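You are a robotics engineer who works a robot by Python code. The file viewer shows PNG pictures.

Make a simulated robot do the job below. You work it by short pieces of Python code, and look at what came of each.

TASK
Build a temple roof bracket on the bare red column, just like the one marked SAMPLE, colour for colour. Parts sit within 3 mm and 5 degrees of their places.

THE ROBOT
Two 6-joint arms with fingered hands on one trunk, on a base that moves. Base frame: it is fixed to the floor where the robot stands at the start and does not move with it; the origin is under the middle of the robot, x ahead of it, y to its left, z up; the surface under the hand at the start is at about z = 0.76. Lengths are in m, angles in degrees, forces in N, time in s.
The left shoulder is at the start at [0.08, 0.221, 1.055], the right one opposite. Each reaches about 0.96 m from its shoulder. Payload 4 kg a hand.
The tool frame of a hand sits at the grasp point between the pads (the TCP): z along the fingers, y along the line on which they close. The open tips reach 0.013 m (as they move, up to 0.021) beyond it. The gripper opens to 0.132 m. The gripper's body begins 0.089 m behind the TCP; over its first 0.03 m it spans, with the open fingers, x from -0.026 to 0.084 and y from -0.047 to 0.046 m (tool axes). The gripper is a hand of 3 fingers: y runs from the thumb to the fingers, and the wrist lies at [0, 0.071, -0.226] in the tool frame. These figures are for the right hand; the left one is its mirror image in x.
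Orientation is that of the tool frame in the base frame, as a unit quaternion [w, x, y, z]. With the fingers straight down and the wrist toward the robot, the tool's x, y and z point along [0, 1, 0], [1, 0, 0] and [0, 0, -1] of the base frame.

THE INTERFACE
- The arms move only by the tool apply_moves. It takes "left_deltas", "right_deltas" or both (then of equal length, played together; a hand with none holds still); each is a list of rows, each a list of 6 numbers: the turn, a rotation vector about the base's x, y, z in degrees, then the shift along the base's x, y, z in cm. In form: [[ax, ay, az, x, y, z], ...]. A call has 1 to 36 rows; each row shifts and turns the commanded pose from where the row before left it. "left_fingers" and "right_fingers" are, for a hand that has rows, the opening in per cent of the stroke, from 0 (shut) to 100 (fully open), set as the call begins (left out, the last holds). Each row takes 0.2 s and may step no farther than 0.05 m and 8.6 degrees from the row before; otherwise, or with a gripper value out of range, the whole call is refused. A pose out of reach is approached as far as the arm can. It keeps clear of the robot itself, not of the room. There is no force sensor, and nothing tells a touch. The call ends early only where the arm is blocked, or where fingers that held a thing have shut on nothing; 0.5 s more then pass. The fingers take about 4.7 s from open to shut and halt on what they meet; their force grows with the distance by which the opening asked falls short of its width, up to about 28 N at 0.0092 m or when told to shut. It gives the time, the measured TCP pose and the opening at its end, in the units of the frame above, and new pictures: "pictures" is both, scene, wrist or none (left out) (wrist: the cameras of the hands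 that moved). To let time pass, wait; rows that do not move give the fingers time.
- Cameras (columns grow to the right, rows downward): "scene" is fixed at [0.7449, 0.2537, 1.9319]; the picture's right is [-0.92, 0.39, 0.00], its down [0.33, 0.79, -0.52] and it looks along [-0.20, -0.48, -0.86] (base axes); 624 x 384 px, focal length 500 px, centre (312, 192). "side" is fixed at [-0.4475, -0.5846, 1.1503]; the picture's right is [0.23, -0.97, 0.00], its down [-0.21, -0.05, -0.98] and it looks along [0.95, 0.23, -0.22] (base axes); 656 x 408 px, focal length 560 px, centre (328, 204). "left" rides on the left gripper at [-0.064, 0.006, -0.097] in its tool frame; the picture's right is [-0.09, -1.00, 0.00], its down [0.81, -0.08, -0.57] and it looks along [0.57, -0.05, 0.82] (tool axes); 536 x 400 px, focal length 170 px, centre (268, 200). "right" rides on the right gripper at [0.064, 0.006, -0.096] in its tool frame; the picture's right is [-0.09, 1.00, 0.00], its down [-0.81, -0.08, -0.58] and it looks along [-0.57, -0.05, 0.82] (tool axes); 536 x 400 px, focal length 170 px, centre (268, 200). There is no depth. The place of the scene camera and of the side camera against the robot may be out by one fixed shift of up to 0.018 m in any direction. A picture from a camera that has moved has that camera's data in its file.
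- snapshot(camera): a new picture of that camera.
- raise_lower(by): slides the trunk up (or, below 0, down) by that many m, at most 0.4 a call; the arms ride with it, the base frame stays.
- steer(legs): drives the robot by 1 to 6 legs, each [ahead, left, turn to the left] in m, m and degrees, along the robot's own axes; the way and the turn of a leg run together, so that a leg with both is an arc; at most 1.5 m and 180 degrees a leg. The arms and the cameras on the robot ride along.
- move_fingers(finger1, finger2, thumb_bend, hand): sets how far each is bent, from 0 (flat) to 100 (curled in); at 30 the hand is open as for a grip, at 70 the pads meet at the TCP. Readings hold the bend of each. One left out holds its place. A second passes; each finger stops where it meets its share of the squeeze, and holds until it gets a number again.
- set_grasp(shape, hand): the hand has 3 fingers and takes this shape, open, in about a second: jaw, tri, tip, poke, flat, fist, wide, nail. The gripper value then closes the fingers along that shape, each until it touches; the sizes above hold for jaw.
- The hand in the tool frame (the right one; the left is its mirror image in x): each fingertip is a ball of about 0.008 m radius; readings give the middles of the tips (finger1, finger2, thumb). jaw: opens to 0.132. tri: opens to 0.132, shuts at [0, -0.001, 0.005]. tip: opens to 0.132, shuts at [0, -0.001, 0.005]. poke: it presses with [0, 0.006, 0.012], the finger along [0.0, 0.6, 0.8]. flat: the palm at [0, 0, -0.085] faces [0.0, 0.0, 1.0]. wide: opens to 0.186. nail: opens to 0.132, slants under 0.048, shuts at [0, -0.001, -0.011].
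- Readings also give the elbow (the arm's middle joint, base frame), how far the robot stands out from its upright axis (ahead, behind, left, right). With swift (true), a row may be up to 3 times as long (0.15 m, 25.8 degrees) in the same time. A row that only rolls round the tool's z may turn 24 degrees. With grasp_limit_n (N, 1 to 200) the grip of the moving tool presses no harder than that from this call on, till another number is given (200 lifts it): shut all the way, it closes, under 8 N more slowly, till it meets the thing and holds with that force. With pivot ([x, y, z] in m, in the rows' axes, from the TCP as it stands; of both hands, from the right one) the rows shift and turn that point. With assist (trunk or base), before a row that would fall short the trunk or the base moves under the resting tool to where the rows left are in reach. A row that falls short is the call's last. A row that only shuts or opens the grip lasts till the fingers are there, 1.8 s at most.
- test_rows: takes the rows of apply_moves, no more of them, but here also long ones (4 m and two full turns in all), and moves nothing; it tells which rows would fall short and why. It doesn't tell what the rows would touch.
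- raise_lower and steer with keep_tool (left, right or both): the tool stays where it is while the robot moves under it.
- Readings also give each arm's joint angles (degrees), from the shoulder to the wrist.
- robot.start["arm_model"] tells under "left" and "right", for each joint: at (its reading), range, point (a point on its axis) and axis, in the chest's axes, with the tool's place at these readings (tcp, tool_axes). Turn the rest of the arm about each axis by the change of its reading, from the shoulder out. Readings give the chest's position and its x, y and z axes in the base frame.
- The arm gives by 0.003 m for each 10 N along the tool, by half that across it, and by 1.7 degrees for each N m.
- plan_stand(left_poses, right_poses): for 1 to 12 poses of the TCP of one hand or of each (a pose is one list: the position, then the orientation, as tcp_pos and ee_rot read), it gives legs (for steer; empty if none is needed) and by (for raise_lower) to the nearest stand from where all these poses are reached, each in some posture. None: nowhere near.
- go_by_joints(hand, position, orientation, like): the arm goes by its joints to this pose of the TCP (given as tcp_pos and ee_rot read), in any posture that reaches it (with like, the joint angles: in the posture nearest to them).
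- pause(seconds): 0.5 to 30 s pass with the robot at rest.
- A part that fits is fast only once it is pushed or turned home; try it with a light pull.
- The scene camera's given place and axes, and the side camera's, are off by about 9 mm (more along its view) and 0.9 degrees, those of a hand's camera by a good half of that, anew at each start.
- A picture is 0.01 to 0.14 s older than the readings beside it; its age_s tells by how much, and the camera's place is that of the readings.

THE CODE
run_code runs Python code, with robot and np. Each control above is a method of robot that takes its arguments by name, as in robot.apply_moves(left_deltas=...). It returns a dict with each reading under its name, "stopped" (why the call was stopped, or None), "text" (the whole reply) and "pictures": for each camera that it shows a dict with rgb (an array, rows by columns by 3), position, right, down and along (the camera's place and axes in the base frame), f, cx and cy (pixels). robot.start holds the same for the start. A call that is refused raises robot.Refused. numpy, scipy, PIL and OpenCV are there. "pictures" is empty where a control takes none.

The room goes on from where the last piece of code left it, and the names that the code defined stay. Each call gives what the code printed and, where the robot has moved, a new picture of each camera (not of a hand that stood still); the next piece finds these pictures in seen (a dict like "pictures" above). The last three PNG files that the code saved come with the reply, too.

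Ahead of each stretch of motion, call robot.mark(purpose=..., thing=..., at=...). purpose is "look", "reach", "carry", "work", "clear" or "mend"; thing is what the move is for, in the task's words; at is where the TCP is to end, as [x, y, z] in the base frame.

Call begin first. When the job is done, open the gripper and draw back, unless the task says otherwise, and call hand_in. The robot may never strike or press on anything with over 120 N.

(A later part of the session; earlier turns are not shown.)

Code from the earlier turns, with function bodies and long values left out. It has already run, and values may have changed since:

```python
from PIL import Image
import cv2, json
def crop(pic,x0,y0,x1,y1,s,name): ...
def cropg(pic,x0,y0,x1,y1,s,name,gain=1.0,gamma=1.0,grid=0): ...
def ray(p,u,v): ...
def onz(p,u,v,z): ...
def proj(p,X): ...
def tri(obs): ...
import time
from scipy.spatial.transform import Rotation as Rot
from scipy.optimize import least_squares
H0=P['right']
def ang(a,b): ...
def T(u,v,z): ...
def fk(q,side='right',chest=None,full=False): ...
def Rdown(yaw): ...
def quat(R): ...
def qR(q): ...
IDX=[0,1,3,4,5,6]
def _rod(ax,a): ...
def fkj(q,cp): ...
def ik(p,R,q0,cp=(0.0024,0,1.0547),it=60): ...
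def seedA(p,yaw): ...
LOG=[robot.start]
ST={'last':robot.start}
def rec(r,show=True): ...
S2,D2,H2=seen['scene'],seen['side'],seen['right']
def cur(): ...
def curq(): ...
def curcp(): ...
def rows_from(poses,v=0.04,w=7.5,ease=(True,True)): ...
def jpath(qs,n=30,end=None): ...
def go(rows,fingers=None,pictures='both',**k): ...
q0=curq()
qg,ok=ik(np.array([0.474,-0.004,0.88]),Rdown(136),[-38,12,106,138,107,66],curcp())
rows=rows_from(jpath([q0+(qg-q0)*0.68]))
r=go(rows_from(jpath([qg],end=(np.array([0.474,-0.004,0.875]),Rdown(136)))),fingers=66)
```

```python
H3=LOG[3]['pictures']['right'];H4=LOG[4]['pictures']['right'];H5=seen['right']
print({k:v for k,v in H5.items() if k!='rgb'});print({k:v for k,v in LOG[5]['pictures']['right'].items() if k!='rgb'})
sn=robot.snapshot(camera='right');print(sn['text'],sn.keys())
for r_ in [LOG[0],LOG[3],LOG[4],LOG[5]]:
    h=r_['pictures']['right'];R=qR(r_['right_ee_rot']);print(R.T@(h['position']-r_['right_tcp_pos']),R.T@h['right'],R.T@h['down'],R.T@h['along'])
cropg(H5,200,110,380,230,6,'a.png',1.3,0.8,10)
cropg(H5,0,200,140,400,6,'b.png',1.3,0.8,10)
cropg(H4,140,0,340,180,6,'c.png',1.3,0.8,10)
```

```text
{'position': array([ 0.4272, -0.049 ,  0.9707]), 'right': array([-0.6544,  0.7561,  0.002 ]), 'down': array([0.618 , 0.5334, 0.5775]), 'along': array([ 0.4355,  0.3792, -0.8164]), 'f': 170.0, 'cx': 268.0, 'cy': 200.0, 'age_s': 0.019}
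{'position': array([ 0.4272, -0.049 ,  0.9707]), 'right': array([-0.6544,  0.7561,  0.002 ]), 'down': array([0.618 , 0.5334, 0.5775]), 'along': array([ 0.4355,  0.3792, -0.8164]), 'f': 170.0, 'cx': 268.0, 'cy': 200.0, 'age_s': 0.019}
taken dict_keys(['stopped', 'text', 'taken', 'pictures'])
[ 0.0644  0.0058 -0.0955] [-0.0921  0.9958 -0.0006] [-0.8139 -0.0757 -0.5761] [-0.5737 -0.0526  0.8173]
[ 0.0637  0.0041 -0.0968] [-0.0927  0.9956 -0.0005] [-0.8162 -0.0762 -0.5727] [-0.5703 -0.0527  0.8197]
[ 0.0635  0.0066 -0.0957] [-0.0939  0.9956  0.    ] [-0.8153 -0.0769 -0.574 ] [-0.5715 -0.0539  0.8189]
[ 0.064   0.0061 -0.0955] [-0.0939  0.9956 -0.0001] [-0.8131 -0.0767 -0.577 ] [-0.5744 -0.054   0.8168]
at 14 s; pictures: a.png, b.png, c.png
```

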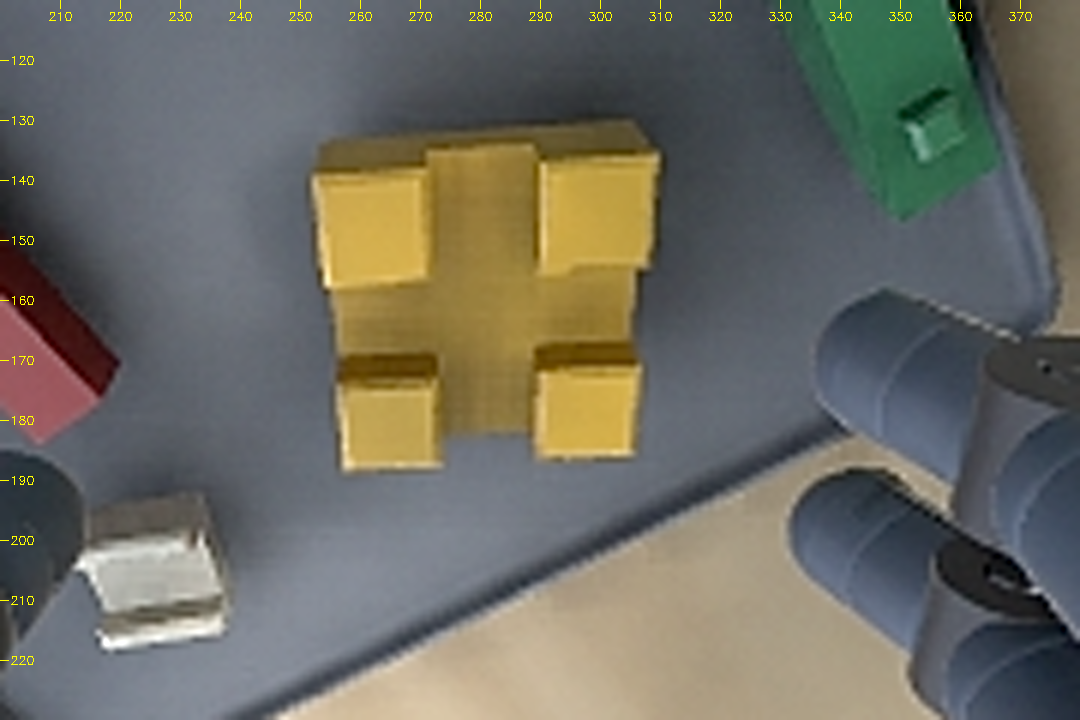

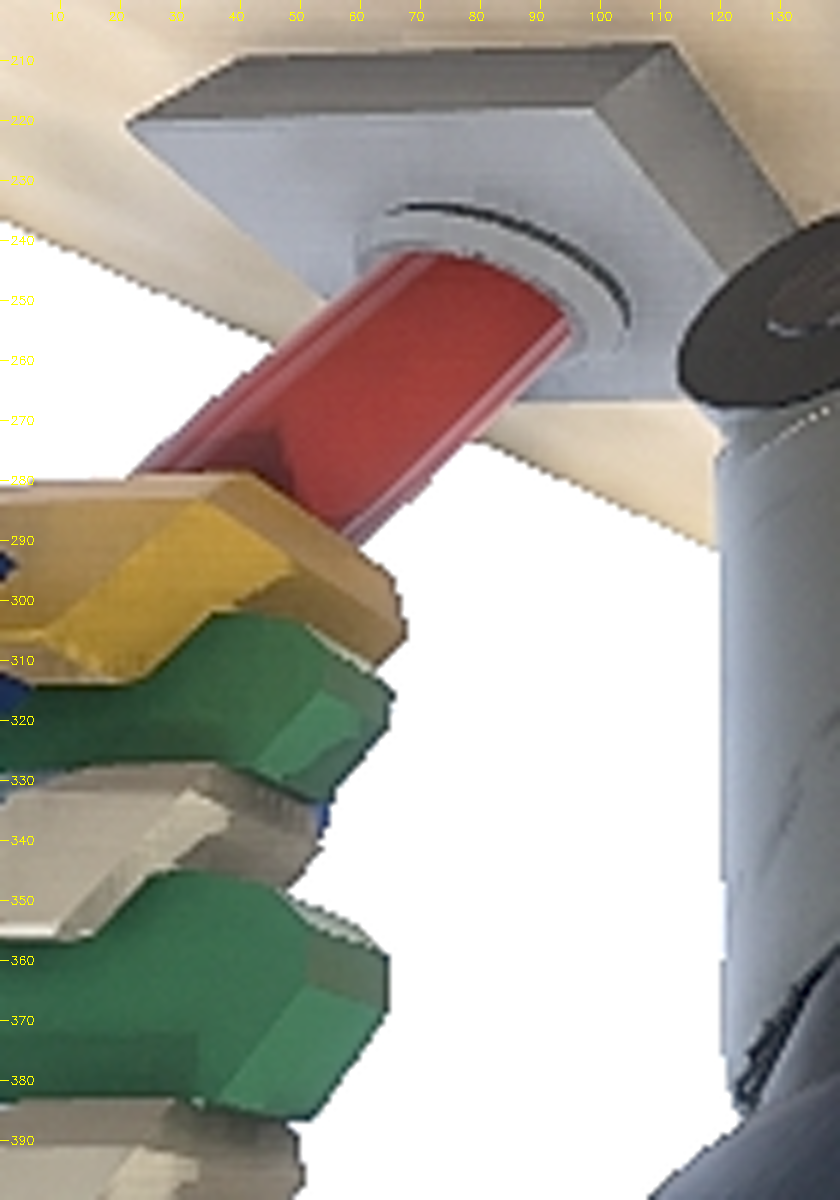

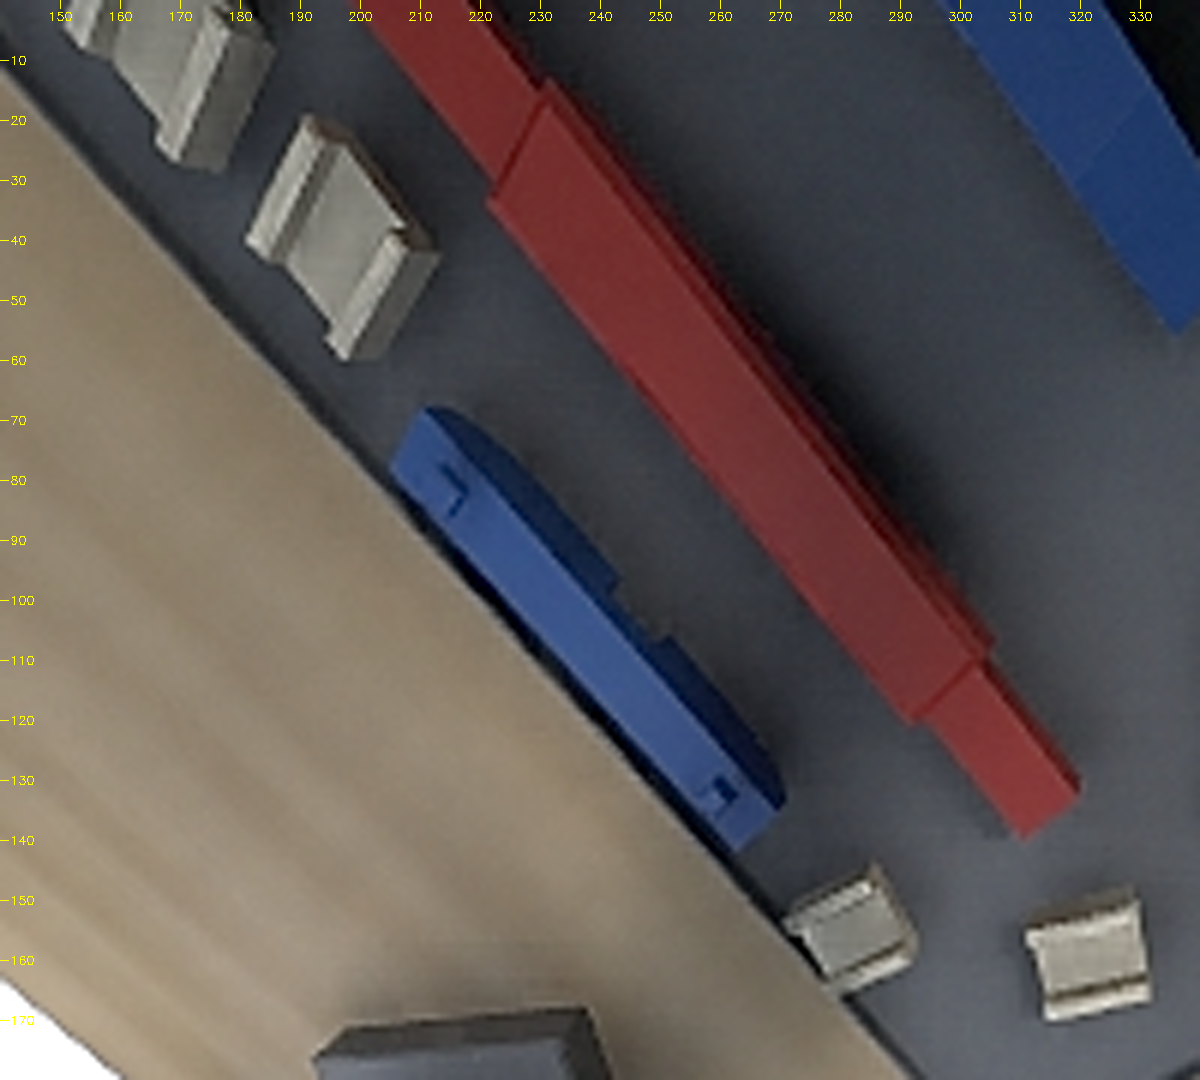

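```python
def cc(x0,y0,s): return lambda u,v:(x0+u/s,y0+v/s)
h4c=cc(140,0,6);h5a=cc(200,110,6);h5b=cc(0,200,6);sa=cc(270,185,6);x2=cc(0,0,2);db=cc(100,240,5);dc=cc(50,130,4);dd=cc(200,140,9)
PT={
'red1':dict(H4=h4c(1025,840),H5=h5a(40,445),S=sa(382,797),H3=x2(903,186),D=db(385,108)),
'red2':dict(H4=h4c(1080,792),H5=h5a(102,397),S=sa(427,792),H3=x2(926,165),D=db(365,118)),
'sbp1':dict(H4=h4c(447,495),H5=x2(33,162),S=sa(187,405),D=db(808,101),H3=x2(685,158)),
'sbp2':dict(H4=h4c(716,800),H5=x2(255,337),S=sa(215,640),D=db(609,64),H3=x2(777,212),H0=(280+872/5,175/5)),
'y270':dict(H5=h5a(313,175),S=sa(597,722),H4=x2(710,185)),
'y180':dict(H5=h5a(660,155),S=sa(740,772),H4=x2(823,163)),
'y90':dict(H5=h5a(637,457),S=sa(695,918),H4=x2(805,262)),
'y0':dict(H5=h5a(342,470),S=sa(545,865),H4=x2(710,276)),
'lgp':dict(H5=h5a(935,128),H4=x2(927,136),S=sa(858,825),D=dc(175,592)),
'lgp0':dict(S=sa(748,392),D=dc(478,660),H0=(280+185/5,297/5)),
'sgp':dict(S=sa(662,503),D=db(348,216),H0=(280+348/5,175/5)),
'b+-':dict(S=(197.2,171.5),D=(436,253.3)),
'b--':dict(S=(238,158.3),D=(433,269.8),H3=x2(438,151)),
'b-+':dict(S=(251.5,191),D=(374,265),H3=x2(509,169),H4=x2(176,62)),
'b++':dict(S=(209.7,205.3),D=(383,249),H3=x2(507,254),H4=x2(197,200)),
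'ten':dict(S=(219.7,165),D=(407.5,221.8),H3=x2(439,225)),
's268':dict(H5=h5b(125,123),D=dd(838,868),H4=x2(386,351),H3=x2(633,326)),
's178':dict(H5=h5b(594,107),D=dd(428,926),H4=x2(466,346),H3=x2(713,301)),
's178b':dict(H5=h5b(670,43),D=dd(428,1022),H4=x2(475,336),H0=(280+1092/5,197/5)),
's88':dict(D=dd(262,826),H4=x2(497,423)),
}
CAM=dict(S=S2,D=D2,H0=H0,H3=H3,H4=H4,H5=H5)
def camR(p): return Rot.from_matrix(np.stack([p['right'],p['down'],p['along']],1)).as_matrix()
def adj(p,e):
    R=camR(p);Rn=R@Rot.from_rotvec(np.radians(e[3:])).as_matrix()
    q=dict(p);q.update(position=p['position']+R@e[:3]/1000,right=Rn[:,0],down=Rn[:,1],along=Rn[:,2]);return q
names=list(PT);X0=np.array([tri([(CAM[c],*uv) for c,uv in PT[n].items()])[0] for n in names])
def cams(x): return {c:adj(p,x[0:6] if c=='S' else x[6:12] if c=='D' else x[12:18]) for c,p in CAM.items()}
def res(x):
    C=cams(x);X=x[18:].reshape(-1,3)/1000;o=[]
    for i,n in enumerate(names):
        for c,uv in PT[n].items(): o+=list((proj(C[c],X[i])-uv)/0.6)
    return np.r_[o,x[:18]/np.array([12,12,15,.8,.8,.8]*2+[3,3,4,.4,.4,.4])]
so=least_squares(res,np.r_[np.zeros(18),X0.ravel()*1000],loss='soft_l1')
print(so.x[:18].reshape(3,6),np.sqrt(np.mean(so.fun[:-18]**2))*.6)
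XP=dict(zip(names,so.x[18:].reshape(-1,3)));C0=cams(so.x);E0=so.x[:18].reshape(3,6)
for n in names: print(n,XP[n].round(1),{c:np.round(proj(C0[c],XP[n]/1000)-uv,1).tolist() for c,uv in PT[n].items()})
```

```text
[[-2.9796  0.0949  5.175  -0.6056  0.3309  0.2239]
 [ 3.1343 18.9261  6.6288  0.7356  0.4509  0.0987]
 [-4.9221  1.1405 -2.6141  0.2879  0.0401  0.2081]] 0.4784574054555093
red1 [563.8 -40.7 780.1] {'H4': [-0.4, -0.2], 'H5': [0.6, -0.3], 'S': [0.0, 0.2], 'H3': [0.3, 0.3], 'D': [1.7, -0.5]}
red2 [546.9 -36.9 778.9] {'H4': [-1.2, 0.5], 'H5': [-0.1, 0.1], 'S': [-0.2, -0.2], 'H3': [0.6, -0.5], 'D': [0.0, 0.4]}
sbp1 [ 572.1 -218.   792.1] {'H4': [-1.0, -1.0], 'H5': [0.1, 0.1], 'S': [-0.1, -0.2], 'D': [0.1, -0.1], 'H3': [1.8, 0.5]}
sbp2 [ 599.4 -120.9  791.5] {'H4': [0.1, -0.6], 'H5': [-0.2, 1.3], 'S': [0.3, -0.1], 'D': [0.1, 0.6], 'H3': [-0.1, 0.1], 'H0': [-0.1, -0.1]}
y270 [477.6 -33.  791.5] {'H5': [-0.1, -0.5], 'S': [-0.5, -0.1], 'H4': [0.7, 0.7]}
y180 [436.5   8.9 797.4] {'H5': [-0.2, 0.5], 'S': [0.1, 0.3], 'H4': [0.0, -0.8]}
y90 [478.   50.5 796.5] {'H5': [0.3, 0.2], 'S': [-0.1, 0.0], 'H4': [-0.2, -0.3]}
y0 [520.1   9.2 792.9] {'H5': [1.0, 0.1], 'S': [-0.2, -0.3], 'H4': [-0.5, -0.1]}
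lgp [403.   43.  792.1] {'H5': [0.2, 0.3], 'H4': [-0.4, -0.4], 'S': [0.2, 0.0], 'D': [-0.2, -0.1]}
lgp0 [ 356.5 -132.5  791.6] {'S': [0.3, -0.1], 'D': [-0.2, 0.1], 'H0': [0.5, 0.2]}
sgp [ 411.8 -103.2  790.7] {'S': [0.1, 0.1], 'D': [0.1, -0.0], 'H0': [-0.0, -0.0]}
b+- [ 739.4 -554.7  780. ] {'S': [0.1, 0.1], 'D': [0.1, -0.1]}
b-- [ 623.  -553.1  780.3] {'S': [-0.1, -0.1], 'D': [-0.0, 0.0], 'H3': [0.0, -0.0]}
b-+ [ 624.4 -436.3  780.7] {'S': [0.1, 0.7], 'D': [-0.1, 0.3], 'H3': [-0.2, 0.5], 'H4': [-0.2, -0.1]}
b++ [ 739.8 -439.5  781.5] {'S': [-0.1, 0.1], 'D': [-0.1, 0.1], 'H3': [0.3, 0.3], 'H4': [-0.2, -0.2]}
ten [ 681.2 -496.3  860.4] {'S': [-0.0, -0.3], 'D': [0.1, -0.1], 'H3': [0.6, -0.1]}
s268 [ 789.7 -217.7  784.7] {'H5': [0.2, -1.3], 'D': [-0.6, -0.3], 'H4': [-1.6, 0.1], 'H3': [-0.1, 1.8]}
s178 [ 714.2 -132.9  783.6] {'H5': [0.0, -0.3], 'D': [-0.3, -0.1], 'H4': [-0.2, -0.3], 'H3': [0.1, 1.8]}
s178b [ 715.7 -132.7  758.3] {'H5': [0.2, 0.4], 'D': [0.2, -0.2], 'H4': [-0.3, -0.3], 'H0': [-0.3, -0.2]}
s88 [796.4 -54.4 784.1] {'D': [0.0, -0.0], 'H4': [0.0, -0.0]}
at 14 s; pictures: none, as the robot has not moved
```

```python
src=r'''
from scipy.spatial import ConvexHull
from scipy.ndimage import map_coordinates, gaussian_filter1d
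def rect(x0,x1,y0,y1,z): return [[x0,y0,z],[x1,y0,z],[x1,y1,z],[x0,y1,z]]
def sq(hx,hy,z,cx=0,cy=0): return rect(cx-hx,cx+hx,cy-hy,cy+hy,z)
def prism(pts,hw): return [[x,s*hw,z] for x,z in pts for s in (-1,1)]
def cyl(r,z0,z1,n=36): return [[r*np.cos(a),r*np.sin(a),z] for z in (z0,z1) for a in np.arange(n)*2*np.pi/n]
def m_cap(d):
    W,B,t,F,H,s,c=d['cW']/2,d['cB']/2,d['cT'],d['cF'],d['cH'],d['cS']/2,d['cC']
    o=[sq(B,B,0)+sq(W,W,t)+sq(W,W,F)]
    for a in (-1,1):
        for b in (-1,1):
            o.append(rect(a*s,a*W,b*s,b*W,F)+rect(a*s,a*W,b*s,b*W,H-d['cCz'])+rect(a*(s+c),a*(W-c),b*(s+c),b*(W-c),H))
    return o
def m_arm(d,L,P,top):
    L=L/2;w=d['aW']/2;H=d['aH'];n=d['aN']/2;o=[]
    for s in (-1,1):
        o.append(prism([(s*n,0),(s*n,H),(s*L,H),(s*L,d['az1']),(s*(L-d['ax2']),d['az2']),(s*(L-d['ax3']),d['az3']),(s*(L-d['ax4']),0)],w))
        p=d['pW']/2;c=d['pC']
        o.append(sq(p,p,H,s*P)+sq(p,p,H+d['pH']-c,s*P)+sq(p-c,p-c,H+d['pH'],s*P))
    o.append(sq(n,w,0)+sq(n,w,H-d['aD']) if top else sq(n,w,d['aD'])+sq(n,w,H))
    return o
def m_lb(d):
    w=d['aW']/2;H=d['aH'];n=d['aN']/2;o=[]
    for s in (-1,1): o.append(prism([(s*n,0),(s*n,H),(s*d['bT']/2,H),(s*d['bL']/2,d['bZ']),(s*d['bL']/2,0)],w))
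    o.append(sq(n,w,d['aD'])+sq(n,w,H));return o
def m_blk(d):
    L,W,t,F,H,s,c=d['kL']/2,d['kW']/2,d['kT'],d['kF'],d['kH'],d['kS']/2,d['kC']
    o=[sq(L-d['kI'],W-d['kI'],0)+sq(L,W,t)+sq(L,W,F)]
    for b in (-1,1): o.append(rect(-L,L,b*s,b*W,F)+rect(-L,L,b*s,b*W,H-d['kCz'])+rect(-L+c,L-c,b*(s+c),b*(W-c),H))
    return o
def m_red(d):
    M,L,H,e=d['rM']/2,d['rL']/2,d['rH'],d['rE']
    o=[sq(M,d['rW']/2,0)+sq(M,d['rW']/2,H)]
    for s in (-1,1): o.append(rect(s*M,s*L,-d['rw']/2,d['rw']/2,d['rZ'])+rect(s*M,s*L,-d['rw']/2,d['rw']/2,e))
    return o
def m_col(d):
    W=d['oW']/2;t=d['tW']/2;c=d['tC'];H=d['oH']
    return [sq(W,W,0)+sq(W,W,d['oP']),cyl(d['oD'],d['oP'],d['oP']+d['oE']),cyl(d['oR'],d['oP']+d['oE'],H),sq(t,t,H)+sq(t,t,H+d['tH']-c)+sq(t-c,t-c,H+d['tH'])]
TYPES=dict(cap=m_cap,sg=lambda d:m_arm(d,d['sL'],d['sP'],True),sb=lambda d:m_arm(d,d['sL'],d['sP'],False),lg=lambda d:m_arm(d,d['gL'],d['gP'],True),lb=m_lb,blk=m_blk,red=m_red,col=m_col)
GEO={}
def build():
    for t,f in TYPES.items():
        sol=[np.array(s,float) for s in f(DIM)];V=np.vstack(sol);off=0;E=[];PL=[]
        for s in sol:
            h=ConvexHull(s);eq=h.equations;u=[];lab=[]
            for e in eq:
                for k,x in enumerate(u):
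                    if np.abs(x-e).max()<1e-5: lab.append(k);break
                else: lab.append(len(u));u.append(e)
            es=set()
            for i,sx in enumerate(h.simplices):
                for k in range(3):
                    if lab[h.neighbors[i,k]]!=lab[i]: es.add(tuple(sorted(np.delete(sx,k))))
            E+=[(a+off,b+off) for a,b in es];PL.append(np.array(u));off+=len(s)
        if t in GEO and GEO[t]['V'].shape==V.shape and GEO[t]['f'] is f: dV=GEO[t]['dV']
        else:
            dV={}
            for k in DIM:
                d2=dict(DIM);d2[k]+=0.01;g=(np.vstack([np.array(s,float) for s in f(d2)])-V)/0.01
                if np.abs(g).max()>1e-9: dV[k]=g
        GEO[t]=dict(sol=sol,V=V,E=np.array(E),PL=PL,dV=dV,d0=dict(DIM),f=f)
def verts(t):
    g=GEO[t];V=g['V'].copy()
    for k,dv in g['dV'].items(): V+=dv*(DIM[k]-g['d0'][k])
    return V
def Tm(R,p):
    T=np.eye(4);T[:3,:3]=R;T[:3,3]=p;return T
def Tp(x,y,z,yaw,rx=0,ry=0): return Tm(Rot.from_euler('ZYX',[yaw,ry,rx],degrees=True).as_matrix(),[x,y,z])
def pv(T):
    e=Rot.from_matrix(T[:3,:3]).as_euler('ZYX',degrees=True);return np.r_[T[:3,3],e[0],e[2],e[1]]
def Te(e): return Tm(Rot.from_rotvec(np.radians(e[3:])).as_matrix(),e[:3])
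def eT(T): return np.r_[T[:3,3],np.degrees(Rot.from_matrix(T[:3,:3]).as_rotvec())]
inv=np.linalg.inv
def tf(T,X): return np.asarray(X,float)@T[:3,:3].T+T[:3,3]
def pj(v,Xc): return Xc[...,:2]/Xc[...,2:3]*v['f']+[v['cx'],v['cy']]
def picT(p): return Tm(camR(p),np.array(p['position'])*1000)
def cast(v,uv):
    d=np.c_[(uv-[v['cx'],v['cy']])/v['f'],np.ones(len(uv))];best=np.full(len(uv),1e9);oid=np.full(len(uv),-1);nr=np.zeros((len(uv),4))
    Ci=inv(POSE[v['cam']])
    for k,o in enumerate(v['objs']):
        T=Ci@POSE[o];g=GEO[OT[o]]
        for s,pl in zip(g['sol'],g['PL']):
            sc=tf(T,s)
            if sc[:,2].max()<5: continue
            if sc[:,2].min()>5:
                q=pj(v,sc);m=np.where((uv>=q.min(0)-.01).all(1)&(uv<=q.max(0)+.01).all(1))[0]
            else: m=np.arange(len(uv))
            if not len(m): continue
            n=pl[:,:3]@T[:3,:3].T;c=pl[:,3]-n@T[:3,3];den=d[m]@n.T;den[np.abs(den)<1e-12]=1e-12;t=-c/den
            te=np.where(den<0,t,-1e9);j=te.argmax(1);te=te.max(1);tx=np.where(den>0,t,1e9).min(1)
            h=(te<tx)&(te>0)&(te<best[m]);mm=m[h];best[mm]=te[h];oid[mm]=k;nr[mm]=np.c_[n,c][j[h]]
    return best,oid,nr
def samples(v,only=None,step=2.0,clear=1.6):
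    Ci=inv(POSE[v['cam']]);R=[];Hh,Ww=v['rgb'].shape[:2]
    for k,o in enumerate(v['objs']):
        if only is not None and o not in only: continue
        if o in v.get('skip',()): continue
        g=GEO[OT[o]];Vc=tf(Ci@POSE[o],g['V'])
        for a,b in g['E']:
            if min(Vc[a,2],Vc[b,2])<10: continue
            pa,pb=pj(v,Vc[a]),pj(v,Vc[b]);L=np.linalg.norm(pb-pa)
            if L<1.2: continue
            n=int(np.clip(L/step,1,400));s=(np.arange(n)+.5)/n;t=s/Vc[b,2]/((1-s)/Vc[a,2]+s/Vc[b,2])
            uv=pa+s[:,None]*(pb-pa);tn=(pb-pa)/L;z=Vc[a,2]+t*(Vc[b,2]-Vc[a,2])
            R.append(np.c_[np.full(n,k),np.full(n,a),np.full(n,b),t,uv,np.tile([-tn[1],tn[0]],(n,1)),z])
    if not R: return np.zeros((0,11)),np.zeros((0,2))
    R=np.vstack(R);R=R[(R[:,4]>2)&(R[:,4]<Ww-2)&(R[:,5]>2)&(R[:,5]<Hh-2)]
    if v.get('mask') is not None: R=R[v['mask'][R[:,5].astype(int),R[:,4].astype(int)]>R[:,8]]
    N=len(R)
    if not N: return np.zeros((0,11)),np.zeros((0,2))
    uv,nn=R[:,4:6],R[:,6:8]
    z,o,nr=cast(v,np.vstack([uv+s*nn for s in (-0.03,0.03,-clear,clear)]));z=z.reshape(4,N);o=o.reshape(4,N);nr=nr.reshape(4,N,4)
    def same(i,j,tol): return (o[i]==o[j])&((o[i]<0)|(((nr[i,:,:3]*nr[j,:,:3]).sum(1)>tol)&((np.abs(nr[i,:,3]-nr[j,:,3])<0.3)|((nr[i,:,:3]*nr[j,:,:3]).sum(1)<0.9999)&(np.abs(z[i]-z[j])<14))))
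    vis=((np.abs(z[0]-R[:,8])<1)&(o[0]==R[:,0]))|((np.abs(z[1]-R[:,8])<1)&(o[1]==R[:,0]))
    vis&=~same(0,1,0.95)
    iscol=np.array([OT[x]=='col' for x in v['objs']])[R[:,0].astype(int)];tol=np.where(iscol,0.6,0.9)
    clean=same(0,2,tol)&same(1,3,tol)
    sil=(o[0]!=o[1])&(o[0]==o[2])&(o[1]==o[3])
    ok=vis&(clean|sil)
    return np.c_[R,sil*np.where(o[0]==R[:,0],1,-1),clean][ok],uv[vis]
def feat(rgb,t):
    r,g,b=[rgb[...,i] for i in range(3)]
    return {'cap':(r+g)/2-b,'sg':g-(r+b)/2,'lg':g-(r+b)/2,'sb':b-(r+g)/2,'lb':b-(r+g)/2,'red':r-(g+b)/2}.get(t)
def measure(v,rad,only=None,step=2.0):
    R,_=samples(v,only,step)
    if not len(R): return np.zeros((0,14))
    s=np.arange(-rad-1.5,rad+1.51,0.25);uv,nn=R[:,4:6],R[:,6:8];tn=nn[:,::-1]*[1,-1]
    if 'spl' not in v:
        from scipy.ndimage import spline_filter
        v['spl']=[spline_filter(v['rgb'][...,c].astype(np.float32),3,output=np.float32,mode='mirror') for c in range(3)]
    prof=0
    for k in (-0.8,0,0.8):
        Q=uv[:,None]+s[None,:,None]*nn[:,None]+k*tn[:,None]-0.5
        prof=prof+np.stack([map_coordinates(v['spl'][c],[Q[...,1],Q[...,0]],order=3,prefilter=False,mode='mirror') for c in range(3)],-1)/3
    g=gaussian_filter1d(prof,2.0,axis=1,order=1,mode='nearest')*4
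    lum=g.mean(-1,keepdims=True);G=np.sqrt(lum[...,0]**2+1.0*((g-lum)**2).sum(-1))
    for k,o in enumerate(v['objs']):
        m=(R[:,0]==k)&(R[:,9]!=0)
        if m.any():
            f=feat(g[m],OT[o])
            if f is not None: G[m]*=np.where(-f*R[m,9:10]>0.5,1,0.2)
    pk=(G[:,1:-1]>=G[:,:-2])&(G[:,1:-1]>G[:,2:])&(np.abs(s[1:-1])<=rad)
    sc=pk*G[:,1:-1]*np.exp(-0.5*(s[1:-1]/(0.7*rad))**2);j=sc.argmax(1)+1;i=np.arange(len(R))
    a,b,c=G[i,j-1],G[i,j],G[i,j+1];off=s[j]+0.25*np.clip(0.5*(a-c)/np.minimum(a-2*b+c,-1e-6),-1,1)
    w=np.clip(b/12,0,1)*np.where(R[:,10]>0,1,0.6);ok=(sc.max(1)>0)&(b>2.5)
    return np.c_[R,uv+off[:,None]*nn,w][ok]
def solve(meas,free,fdims,priors,its=3,sig=0.5,rob=0.5):
    ix={n:6*i for i,n in enumerate(free)};n0=6*len(free);dx={k:n0+i for i,k in enumerate(fdims)};N=n0+len(fdims);k_=np.pi/180
    for it in range(its):
        Hm=np.eye(N)*1e-4;gv=np.zeros(N);stat={};VV={t:verts(t) for t in GEO}
        for vn,M in meas.items():
            v=VIEW[vn];Ci=inv(POSE[v['cam']])
            for k in np.unique(M[:,0]).astype(int):
                o=v['objs'][k];m=M[M[:,0]==k];V=VV[OT[o]];a,b,t=m[:,1].astype(int),m[:,2].astype(int),m[:,3:4]
                Xo=V[a]*(1-t)+V[b]*t;T=Ci@POSE[o];Xc=tf(T,Xo);nn=m[:,6:8];r=((pj(v,Xc)-m[:,11:13])*nn).sum(1)
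                bk='bias_'+v['kind']+('_k' if OT[o]=='blk' else '_o' if OT[o]=='col' else '');r=r+m[:,9]*DIM.get(bk,0)
                Jc=v['f']/Xc[:,2:3]*np.c_[nn,-(nn*Xc[:,:2]).sum(1)/Xc[:,2]];Jo=Jc@T[:3,:3];cols=[];J=[]
                if v['cam'] in ix: cols+=range(ix[v['cam']],ix[v['cam']]+6);J.append(-np.c_[Jc,np.cross(Xc,Jc)*k_])
                if o in ix: cols+=range(ix[o],ix[o]+6);J.append(np.c_[Jo,np.cross(Xo,Jo)*k_])
                for kk,dv in GEO[OT[o]]['dV'].items():
                    if kk in dx: cols.append(dx[kk]);J.append(((dv[a]*(1-t)+dv[b]*t)*Jo).sum(1,keepdims=True))
                if bk in dx: cols.append(dx[bk]);J.append(m[:,9:10])
                stat[vn,o]=(len(r),round(float(np.median(np.abs(r))),2))
                if not cols: continue
                J=np.hstack(J);w=m[:,13]/(1+(r/rob)**2)/(sig*v.get('sig',1))**2
                Hm[np.ix_(cols,cols)]+=J.T@(J*w[:,None]);gv[cols]+=J.T@(w*r)
        for deps,f in priors:
            deps=[d for d in deps if d in ix or d in dx]
            if not deps: continue
            r0=np.atleast_1d(f());cols=[];J=[]
            for d in deps:
                if d in ix:
                    T0=POSE[d]
                    for j in range(6): POSE[d]=T0@_DT[j];J.append((f()-r0)/1e-3);cols.append(ix[d]+j)
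                    POSE[d]=T0
                else: DIM[d]+=1e-3;J.append((np.atleast_1d(f())-r0)/1e-3);DIM[d]-=1e-3;cols.append(dx[d])
            J=np.array(J).T;Hm[np.ix_(cols,cols)]+=J.T@J;gv[cols]+=J.T@r0
        st=-np.linalg.solve(Hm,gv)
        for n,i in ix.items(): POSE[n]=POSE[n]@Te(st[i:i+6])
        for k,i in dx.items(): DIM[k]+=st[i]
    sd=np.sqrt(np.diag(inv(Hm)));SD.update({n:sd[i:i+6] for n,i in ix.items()});SD.update({k:sd[i] for k,i in dx.items()})
    if fdims: build()
    return stat
_DT=[Te(np.eye(6)[j]*1e-3) for j in range(6)]
def fit(views,free,fdims=(),priors=(),rads=(3,2,1.2),only=None,its=3):
    for rad in rads:
        meas={vn:measure(VIEW[vn],rad,only) for vn in views}
        st=solve(meas,list(free),list(fdims),priors,its,rob=max(0.35,rad/3.5))
    return st
def show(vn,box=None,s=None,name='a.png',gain=1.3,only=None,pad=12,gamma=0.8):
    v=VIEW[vn];_,uv=samples(v,only,0.7);Hh,Ww=v['rgb'].shape[:2]
    if box is None: box=(0,0,Ww,Hh)
    elif isinstance(box[0],str):
        q=np.vstack([pj(v,tf(inv(POSE[v['cam']])@POSE[o],GEO[OT[o]]['V'])) for o in box])
        box=(int(max(0,q[:,0].min()-pad)),int(max(0,q[:,1].min()-pad)),int(min(Ww,q[:,0].max()+pad)),int(min(Hh,q[:,1].max()+pad)))
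    if s is None: s=int(max(1,min(10,1100/(box[2]-box[0]),900/(box[3]-box[1]))))
    a=cropg(v['rgb'],*box,s,None,gain,gamma,20 if s>2 else 50)
    for u in (uv-box[:2])*s:
        x,y=int(u[0]),int(u[1])
        if 0<=x<a.shape[1] and 0<=y<a.shape[0]: a[y,x]=(255,0,255) ; a[y:y+1+(s>4),x:x+1+(s>4)]=(255,0,255)
    if name: Image.fromarray(a).save(name)
    return a
'''
open('fw.py','w').write(src);exec(src)
DIM=dict(cW=59,cB=44,cT=9,cF=22,cH=34,cS=20,cC=1.2,cCz=1.5,aW=18,aH=25,aN=19.5,aD=12.5,az1=15,ax2=4,az2=8.5,ax3=13,az3=3,ax4=28,pW=8,pC=1.2,pH=5.5,sL=130,sP=50.5,gL=211,gP=91,bT=162,bL=218,bZ=3,
 kL=32,kW=32,kT=4,kF=11,kH=20,kS=20,kC=1.2,kCz=1.5,kI=3,rM=146,rL=240,rH=22,rE=20,rZ=0,rW=25,rw=18,oW=116,oP=25,oD=30,oE=4,oR=21,oH=94,tW=14,tH=10,tC=1.5,ztray=761,ztab=757,bias_h=0,bias_h_k=0,bias_h_o=0,bias_f=0,bias_f_k=0,bias_f_o=0)
DIM={k:float(v) for k,v in DIM.items()};DIM0=dict(DIM);SD={};build()
POSE={};OT={};VIEW={}
def addobj(n,t,T_): POSE[n]=T_;OT[n]=t
Sc=C0['S']
def T2(u,v,z): return onz(Sc,270+u/6,185+v/6,z/1000)*1000
for n,p,q,z in [('red',(312,250),(403,797),781),('sb',(182,378),(219,682),786),('sg',(618,254),(663,543),786),('lg',(737,365),(863,866),786)]:
    a=T2(*p,z);c=T2(*q,z);addobj(n,n,Tp(*((a+c)/2)[:2],761,ang(a,c)[0]))
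c=T2(590,614,764);addobj('lb','lb',Tp(c[0]-109*np.cos(np.radians(73)),c[1]-109*np.sin(np.radians(73)),761,73))
for i,(p,y) in enumerate([((197,198),-19),((208,300),-19),((345,163),-22),((635,128),8),((227,793),-26),((383,905),-38)]):
    addobj('k%d'%(i+1),'blk',Tp(*T2(*p,780)[:2],761,y))
addobj('cap','cap',Tp(478,9,761,45));addobj('col','col',Tp(681.5,-496,757,-0.5));addobj('Xcol','col',Tp(795,-136,757,43.5))
def stack(C,pre):
    """nominal places of the 12 parts on a column whose x runs along the blue arms"""
    d=DIM;z0=d['oH'];z1=z0+d['cF'];z2=z1+d['aH'];z3=z2+d['kF'];z4=z3+d['aH'];z5=z4+d['kF']-d['rZ']
    L=[('cap','cap',0,0,z0,0),('sg','sg',0,0,z1,90),('sb','sb',0,0,z1,0),('ka','blk',0,d['sP'],z2,90),('kb','blk',0,-d['sP'],z2,90),('kc','blk',d['sP'],0,z2,0),('kd','blk',-d['sP'],0,z2,0),('lg','lg',0,0,z3,90),('lb','lb',0,0,z3,0),('ke','blk',0,d['gP'],z4,90),('kf','blk',0,-d['gP'],z4,90),('red','red',0,0,z5,90)]
    return {pre+n:(t,C@Tp(x,y,z,w)) for n,t,x,y,z,w in L}
for n,(t,T_) in stack(POSE['Xcol'],'X').items(): addobj(n,t,T_)
POSE['S']=picT(C0['S']);POSE['D']=picT(C0['D']);POSE['HE']=Te(E0[2])
HN=Tm(camR(dict(right=np.array([-0.0931,0.9956,-0.0003]),down=np.array([-0.8146,-0.0764,-0.575]),along=np.array([-0.5725,-0.0533,0.8182]))),[63.9,5.8,-95.9])
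def toolT(r): return Tm(qR(r['right_ee_rot']),np.array(r['right_tcp_pos'])*1000)
def fmask(r):
    m=np.full((400,536),1e9,np.float32);Ci=inv(HN@POSE['HE']);yy,xx=np.mgrid[:400,:536];d=np.stack([(xx+.5-268)/170,(yy+.5-200)/170,np.ones(xx.shape)],-1);nd=np.linalg.norm(d,axis=-1);d=d/nd[...,None]
    for t,sg in zip(np.array(r['right_fingertips'])*1000,(1,1,-1)):
        kn=np.array([t[0],sg*min(70,abs(t[1])+30),-42]);bs=np.array([t[0],sg*38,-85])
        for A,B,r0,r1 in ((t,kn,9.5,16),(kn,bs,16,17)):
            for s in np.linspace(0,1,10):
                c=tf(Ci,A+(B-A)*s);rr=r0+(r1-r0)*s;al=d@c;hit=(c@c-al**2<rr*rr)&(al>0);m[hit]=np.minimum(m[hit],c[2]-rr)
    m[346:]=0;return m
def addview(n,pic,r,objs):
    POSE[n]=picT(pic)@POSE['HE']
    VIEW[n]=dict(rgb=pic['rgb'],f=pic['f'],cx=pic['cx'],cy=pic['cy'],cam=n,objs=list(objs),kind='h',given=picT(pic),tool=toolT(r),mask=fmask(r),r=r)
def addfixed(n,cam,pic,objs):
    VIEW[n]=dict(rgb=pic['rgb'],f=pic['f'],cx=pic['cx'],cy=pic['cy'],cam=cam,objs=list(objs),kind='f')
ALL=list(OT)
addfixed('S2','S',S2,ALL);addfixed('D2','D',D2,ALL)
for n,p,i in [('H0',H0,0),('H2',H2,2),('H3',H3,3),('H4',H4,4),('H5',H5,5)]: addview(n,p,LOG[i],ALL)
for n in ('H0','H2'): cv2.fillPoly(VIEW[n]['mask'],[np.array([(0,100),(200,100),(205,120),(350,110),(375,90),(420,82),(536,72),(536,400),(0,400)])],0)
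show('H4',name='a.png');show('H5',name='b.png');show('S2',(140,140,440,380),name='c.png')
```

```text
at 14 s; pictures: a.png, b.png, c.png
```

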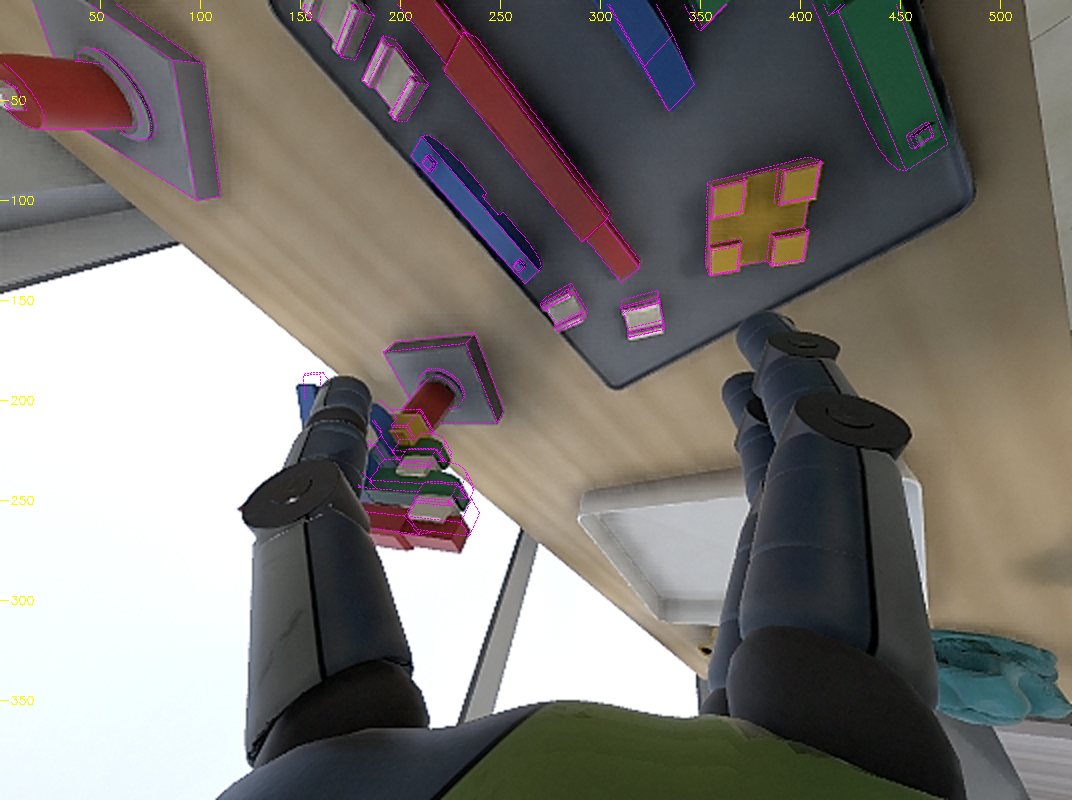

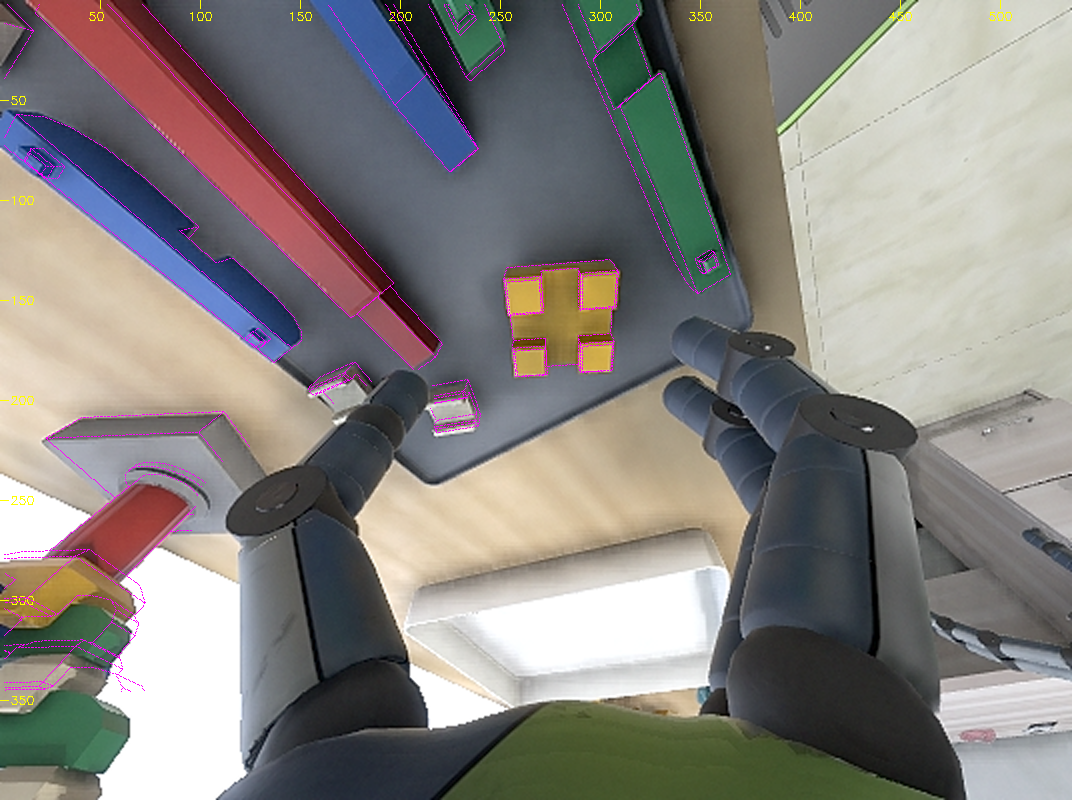

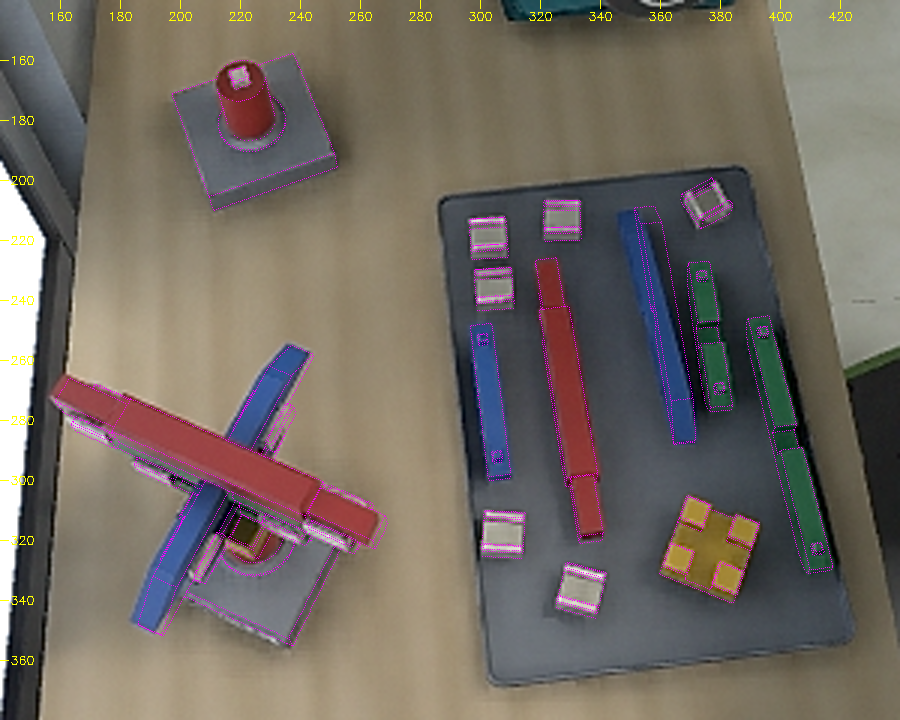

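```python
a=onz(Sc,350,210.5,.764)*1000;c=T2(590,614,764);print(ang(a,c));POSE['lb']=Tp(*((a+c)/2)[:2],761,ang(a,c)[0])
POSE['k4']=POSE['k4']@Tp(0,0,0,90)
TRAY=['red','sb','sg','lg','lb','k1','k2','k3','k4','k5','k6','cap'];XS=[n for n in OT if n[0]=='X' and n!='Xcol']
def p_flat(o,zk): return ([o,zk],lambda:np.r_[(POSE[o][2,3]-DIM[zk])/0.05,POSE[o][2,:2]/0.0004])
def p_view(n,sp=0.7,sr=0.12):
    v=VIEW[n];s=np.array([sp]*3+[sr]*3)*1.41
    return ([n,'HE'],lambda:np.r_[eT(inv(v['given']@POSE['HE'])@POSE[n])/s,eT(inv(v['tool'])@POSE[n]@inv(HN@POSE['HE']))/s])
def p_abs(n,T0,s): 
    Ti=inv(T0);return ([n],lambda:eT(Ti@POSE[n])/np.array(s))
def p_dim(k,s): return ([k],lambda:np.array([(DIM[k]-DIM0[k])/s]))
SK=['oH','cF','aH','kF','sP','gP','rZ']
def p_stack(): 
    def f():
        s=stack(POSE['Xcol'],'X');return np.concatenate([eT(inv(s[n][1])@POSE[n])/0.05 for n in XS])
    return (XS+['Xcol']+SK,f)
SMALL=['cC','cCz','pC','kC','kCz','tC','rZ']
def dpri(keys): return [p_dim(k,0.15 if k.startswith('bias') else 0.25 if k in SMALL else 10 if k in('ztray','ztab') else 1.5) for k in keys]
CAL=[p_abs('HE',np.eye(4),[4,4,5,.5,.5,.5]),p_abs('S',picT(S2),[14,14,16,1,1,1]),p_abs('D',picT(D2),[14,14,16,1,1,1])]
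HV=['H0','H2','H3','H4','H5'];t0=time.time()
pri=CAL+[p_view(n) for n in HV]+[p_flat(o,'ztray') for o in TRAY]+[p_flat(o,'ztab') for o in ('col','Xcol')]
free=HV+['S','D','HE','col','Xcol']+TRAY
st=fit(HV+['S2','D2'],free,['ztray','ztab'],pri+dpri(['ztray','ztab']),rads=(3,2),only=TRAY+['col','Xcol'])
fd=[k for k in DIM]
st=fit(HV+['S2','D2'],free,fd,pri+dpri(fd),rads=(2.5,2,1.5,1.2),only=TRAY+['col','Xcol'])
print(time.time()-t0);print({k:round(float(DIM[k]),2) for k in DIM});print('HE',eT(POSE['HE']),SD['HE'])
for n in TRAY+['col','Xcol']: print(n,pv(POSE[n]).round(2),SD[n].round(2))
for n in HV: print(n,eT(inv(VIEW[n]['given']@POSE['HE'])@POSE[n]).round(2),eT(inv(VIEW[n]['tool']@HN@POSE['HE'])@POSE[n]).round(2))
for n,(t,T_) in stack(POSE['Xcol'],'X').items(): POSE[n]=T_
show('H4',name='a.png');show('H5',name='b.png');show('D2',(70,140,440,340),s=3,name='c.png',gain=1.8)
```

```text
(np.float64(76.57594589155264), np.float64(215.2826997767041))
6.526695728302002
{'cW': 58.4, 'cB': 44.13, 'cT': 9.67, 'cF': 21.93, 'cH': 33.5, 'cS': 18.92, 'cC': 0.13, 'cCz': 1.5, 'aW': 18.36, 'aH': 25.53, 'aN': 19.07, 'aD': 12.96, 'az1': 14.0, 'ax2': 4.7, 'az2': 7.95, 'ax3': 13.53, 'az3': 2.52, 'ax4': 27.5, 'pW': 8.01, 'pC': 1.29, 'pH': 6.95, 'sL': 130.65, 'sP': 50.21, 'gL': 210.84, 'gP': 90.35, 'bT': 157.96, 'bL': 216.75, 'bZ': 4.52, 'kL': 30.35, 'kW': 30.42, 'kT': 4.72, 'kF': 13.33, 'kH': 21.12, 'kS': 19.25, 'kC': 0.29, 'kCz': 1.5, 'kI': 3.43, 'rM': 148.91, 'rL': 237.39, 'rH': 20.14, 'rE': 19.19, 'rZ': 0.03, 'rW': 26.28, 'rw': 18.41, 'oW': 116.89, 'oP': 26.39, 'oD': 28.12, 'oE': 3.62, 'oR': 21.07, 'oH': 96.12, 'tW': 14.27, 'tH': 9.9, 'tC': 1.41, 'ztray': 764.42, 'ztab': 759.87, 'bias_h': -0.05, 'bias_h_k': 0.03, 'bias_h_o': -0.1, 'bias_f': -0.02, 'bias_f_k': 0.04, 'bias_f_o': 0.01}
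HE [-4.0073  1.6152 -4.1676  0.2501  0.0732 -0.0768] [0.6032 1.1138 1.4111 0.0788 0.13   0.1584]
red [ 523.4  -152.98  764.46   75.14   -0.01    0.  ] [0.77 0.69 1.89 0.02 0.02 0.2 ]
sb [ 585.45 -168.9   764.38   74.69    0.      0.  ] [0.93 0.78 1.89 0.02 0.02 0.21]
sg [ 395.14 -151.45  764.41   71.71    0.     -0.  ] [0.58 0.57 1.89 0.02 0.02 0.22]
lg [379.51 -45.59 764.43  75.65  -0.    -0.  ] [0.59 0.54 1.89 0.02 0.02 0.2 ]
lb [ 428.66 -185.69  764.41   77.79   -0.      0.  ] [0.66 0.63 1.89 0.02 0.02 0.21]
k1 [ 529.44 -309.75  764.42  -19.24   -0.     -0.  ] [0.94 0.97 1.89 0.02 0.02 0.48]
k2 [ 543.48 -262.3   764.42  -19.05   -0.     -0.  ] [0.85 0.93 1.89 0.02 0.02 0.38]
k3 [ 463.53 -301.25  764.42  -25.03   -0.     -0.  ] [0.9  0.87 1.89 0.02 0.02 1.09]
k4 [ 340.55 -264.97  764.42   88.25    0.     -0.  ] [0.78 0.83 1.89 0.02 0.02 1.38]
k5 [618.06 -65.34 764.41 -27.59   0.    -0.  ] [0.91 0.91 1.89 0.02 0.02 0.49]
k6 [580.33  -2.18 764.43 -38.32   0.    -0.  ] [0.93 0.78 1.89 0.02 0.02 0.47]
cap [476.62   8.37 764.42  44.54   0.     0.  ] [0.65 0.72 1.89 0.02 0.02 0.22]
col [ 681.96 -494.31  759.87   -0.6    -0.      0.  ] [1.62 1.48 1.91 0.02 0.02 0.23]
Xcol [ 796.25 -133.98  759.88   43.19   -0.01   -0.01] [1.33 1.36 1.9  0.02 0.02 0.22]
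H0 [ 0.23  0.35 -0.04 -0.01 -0.08  0.01] [ 0.18 -0.29  0.01 -0.09 -0.03 -0.03]
H2 [-0.05 -0.4  -0.41  0.11  0.06 -0.04] [-0.38  0.87 -0.38  0.03  0.01 -0.  ]
H3 [ 0.89 -0.07  0.07 -0.04 -0.02  0.03] [-0.76  0.71 -0.43  0.12  0.    0.01]
H4 [-0.4  -0.78 -0.2  -0.11 -0.03 -0.05] [ 0.49 -0.58  0.16 -0.04 -0.07 -0.02]
H5 [-0.37  0.31  0.43  0.12  0.11  0.03] [-0.07 -0.03  0.64 -0.02  0.08  0.06]
at 14 s; pictures: a.png, b.png, c.png
```

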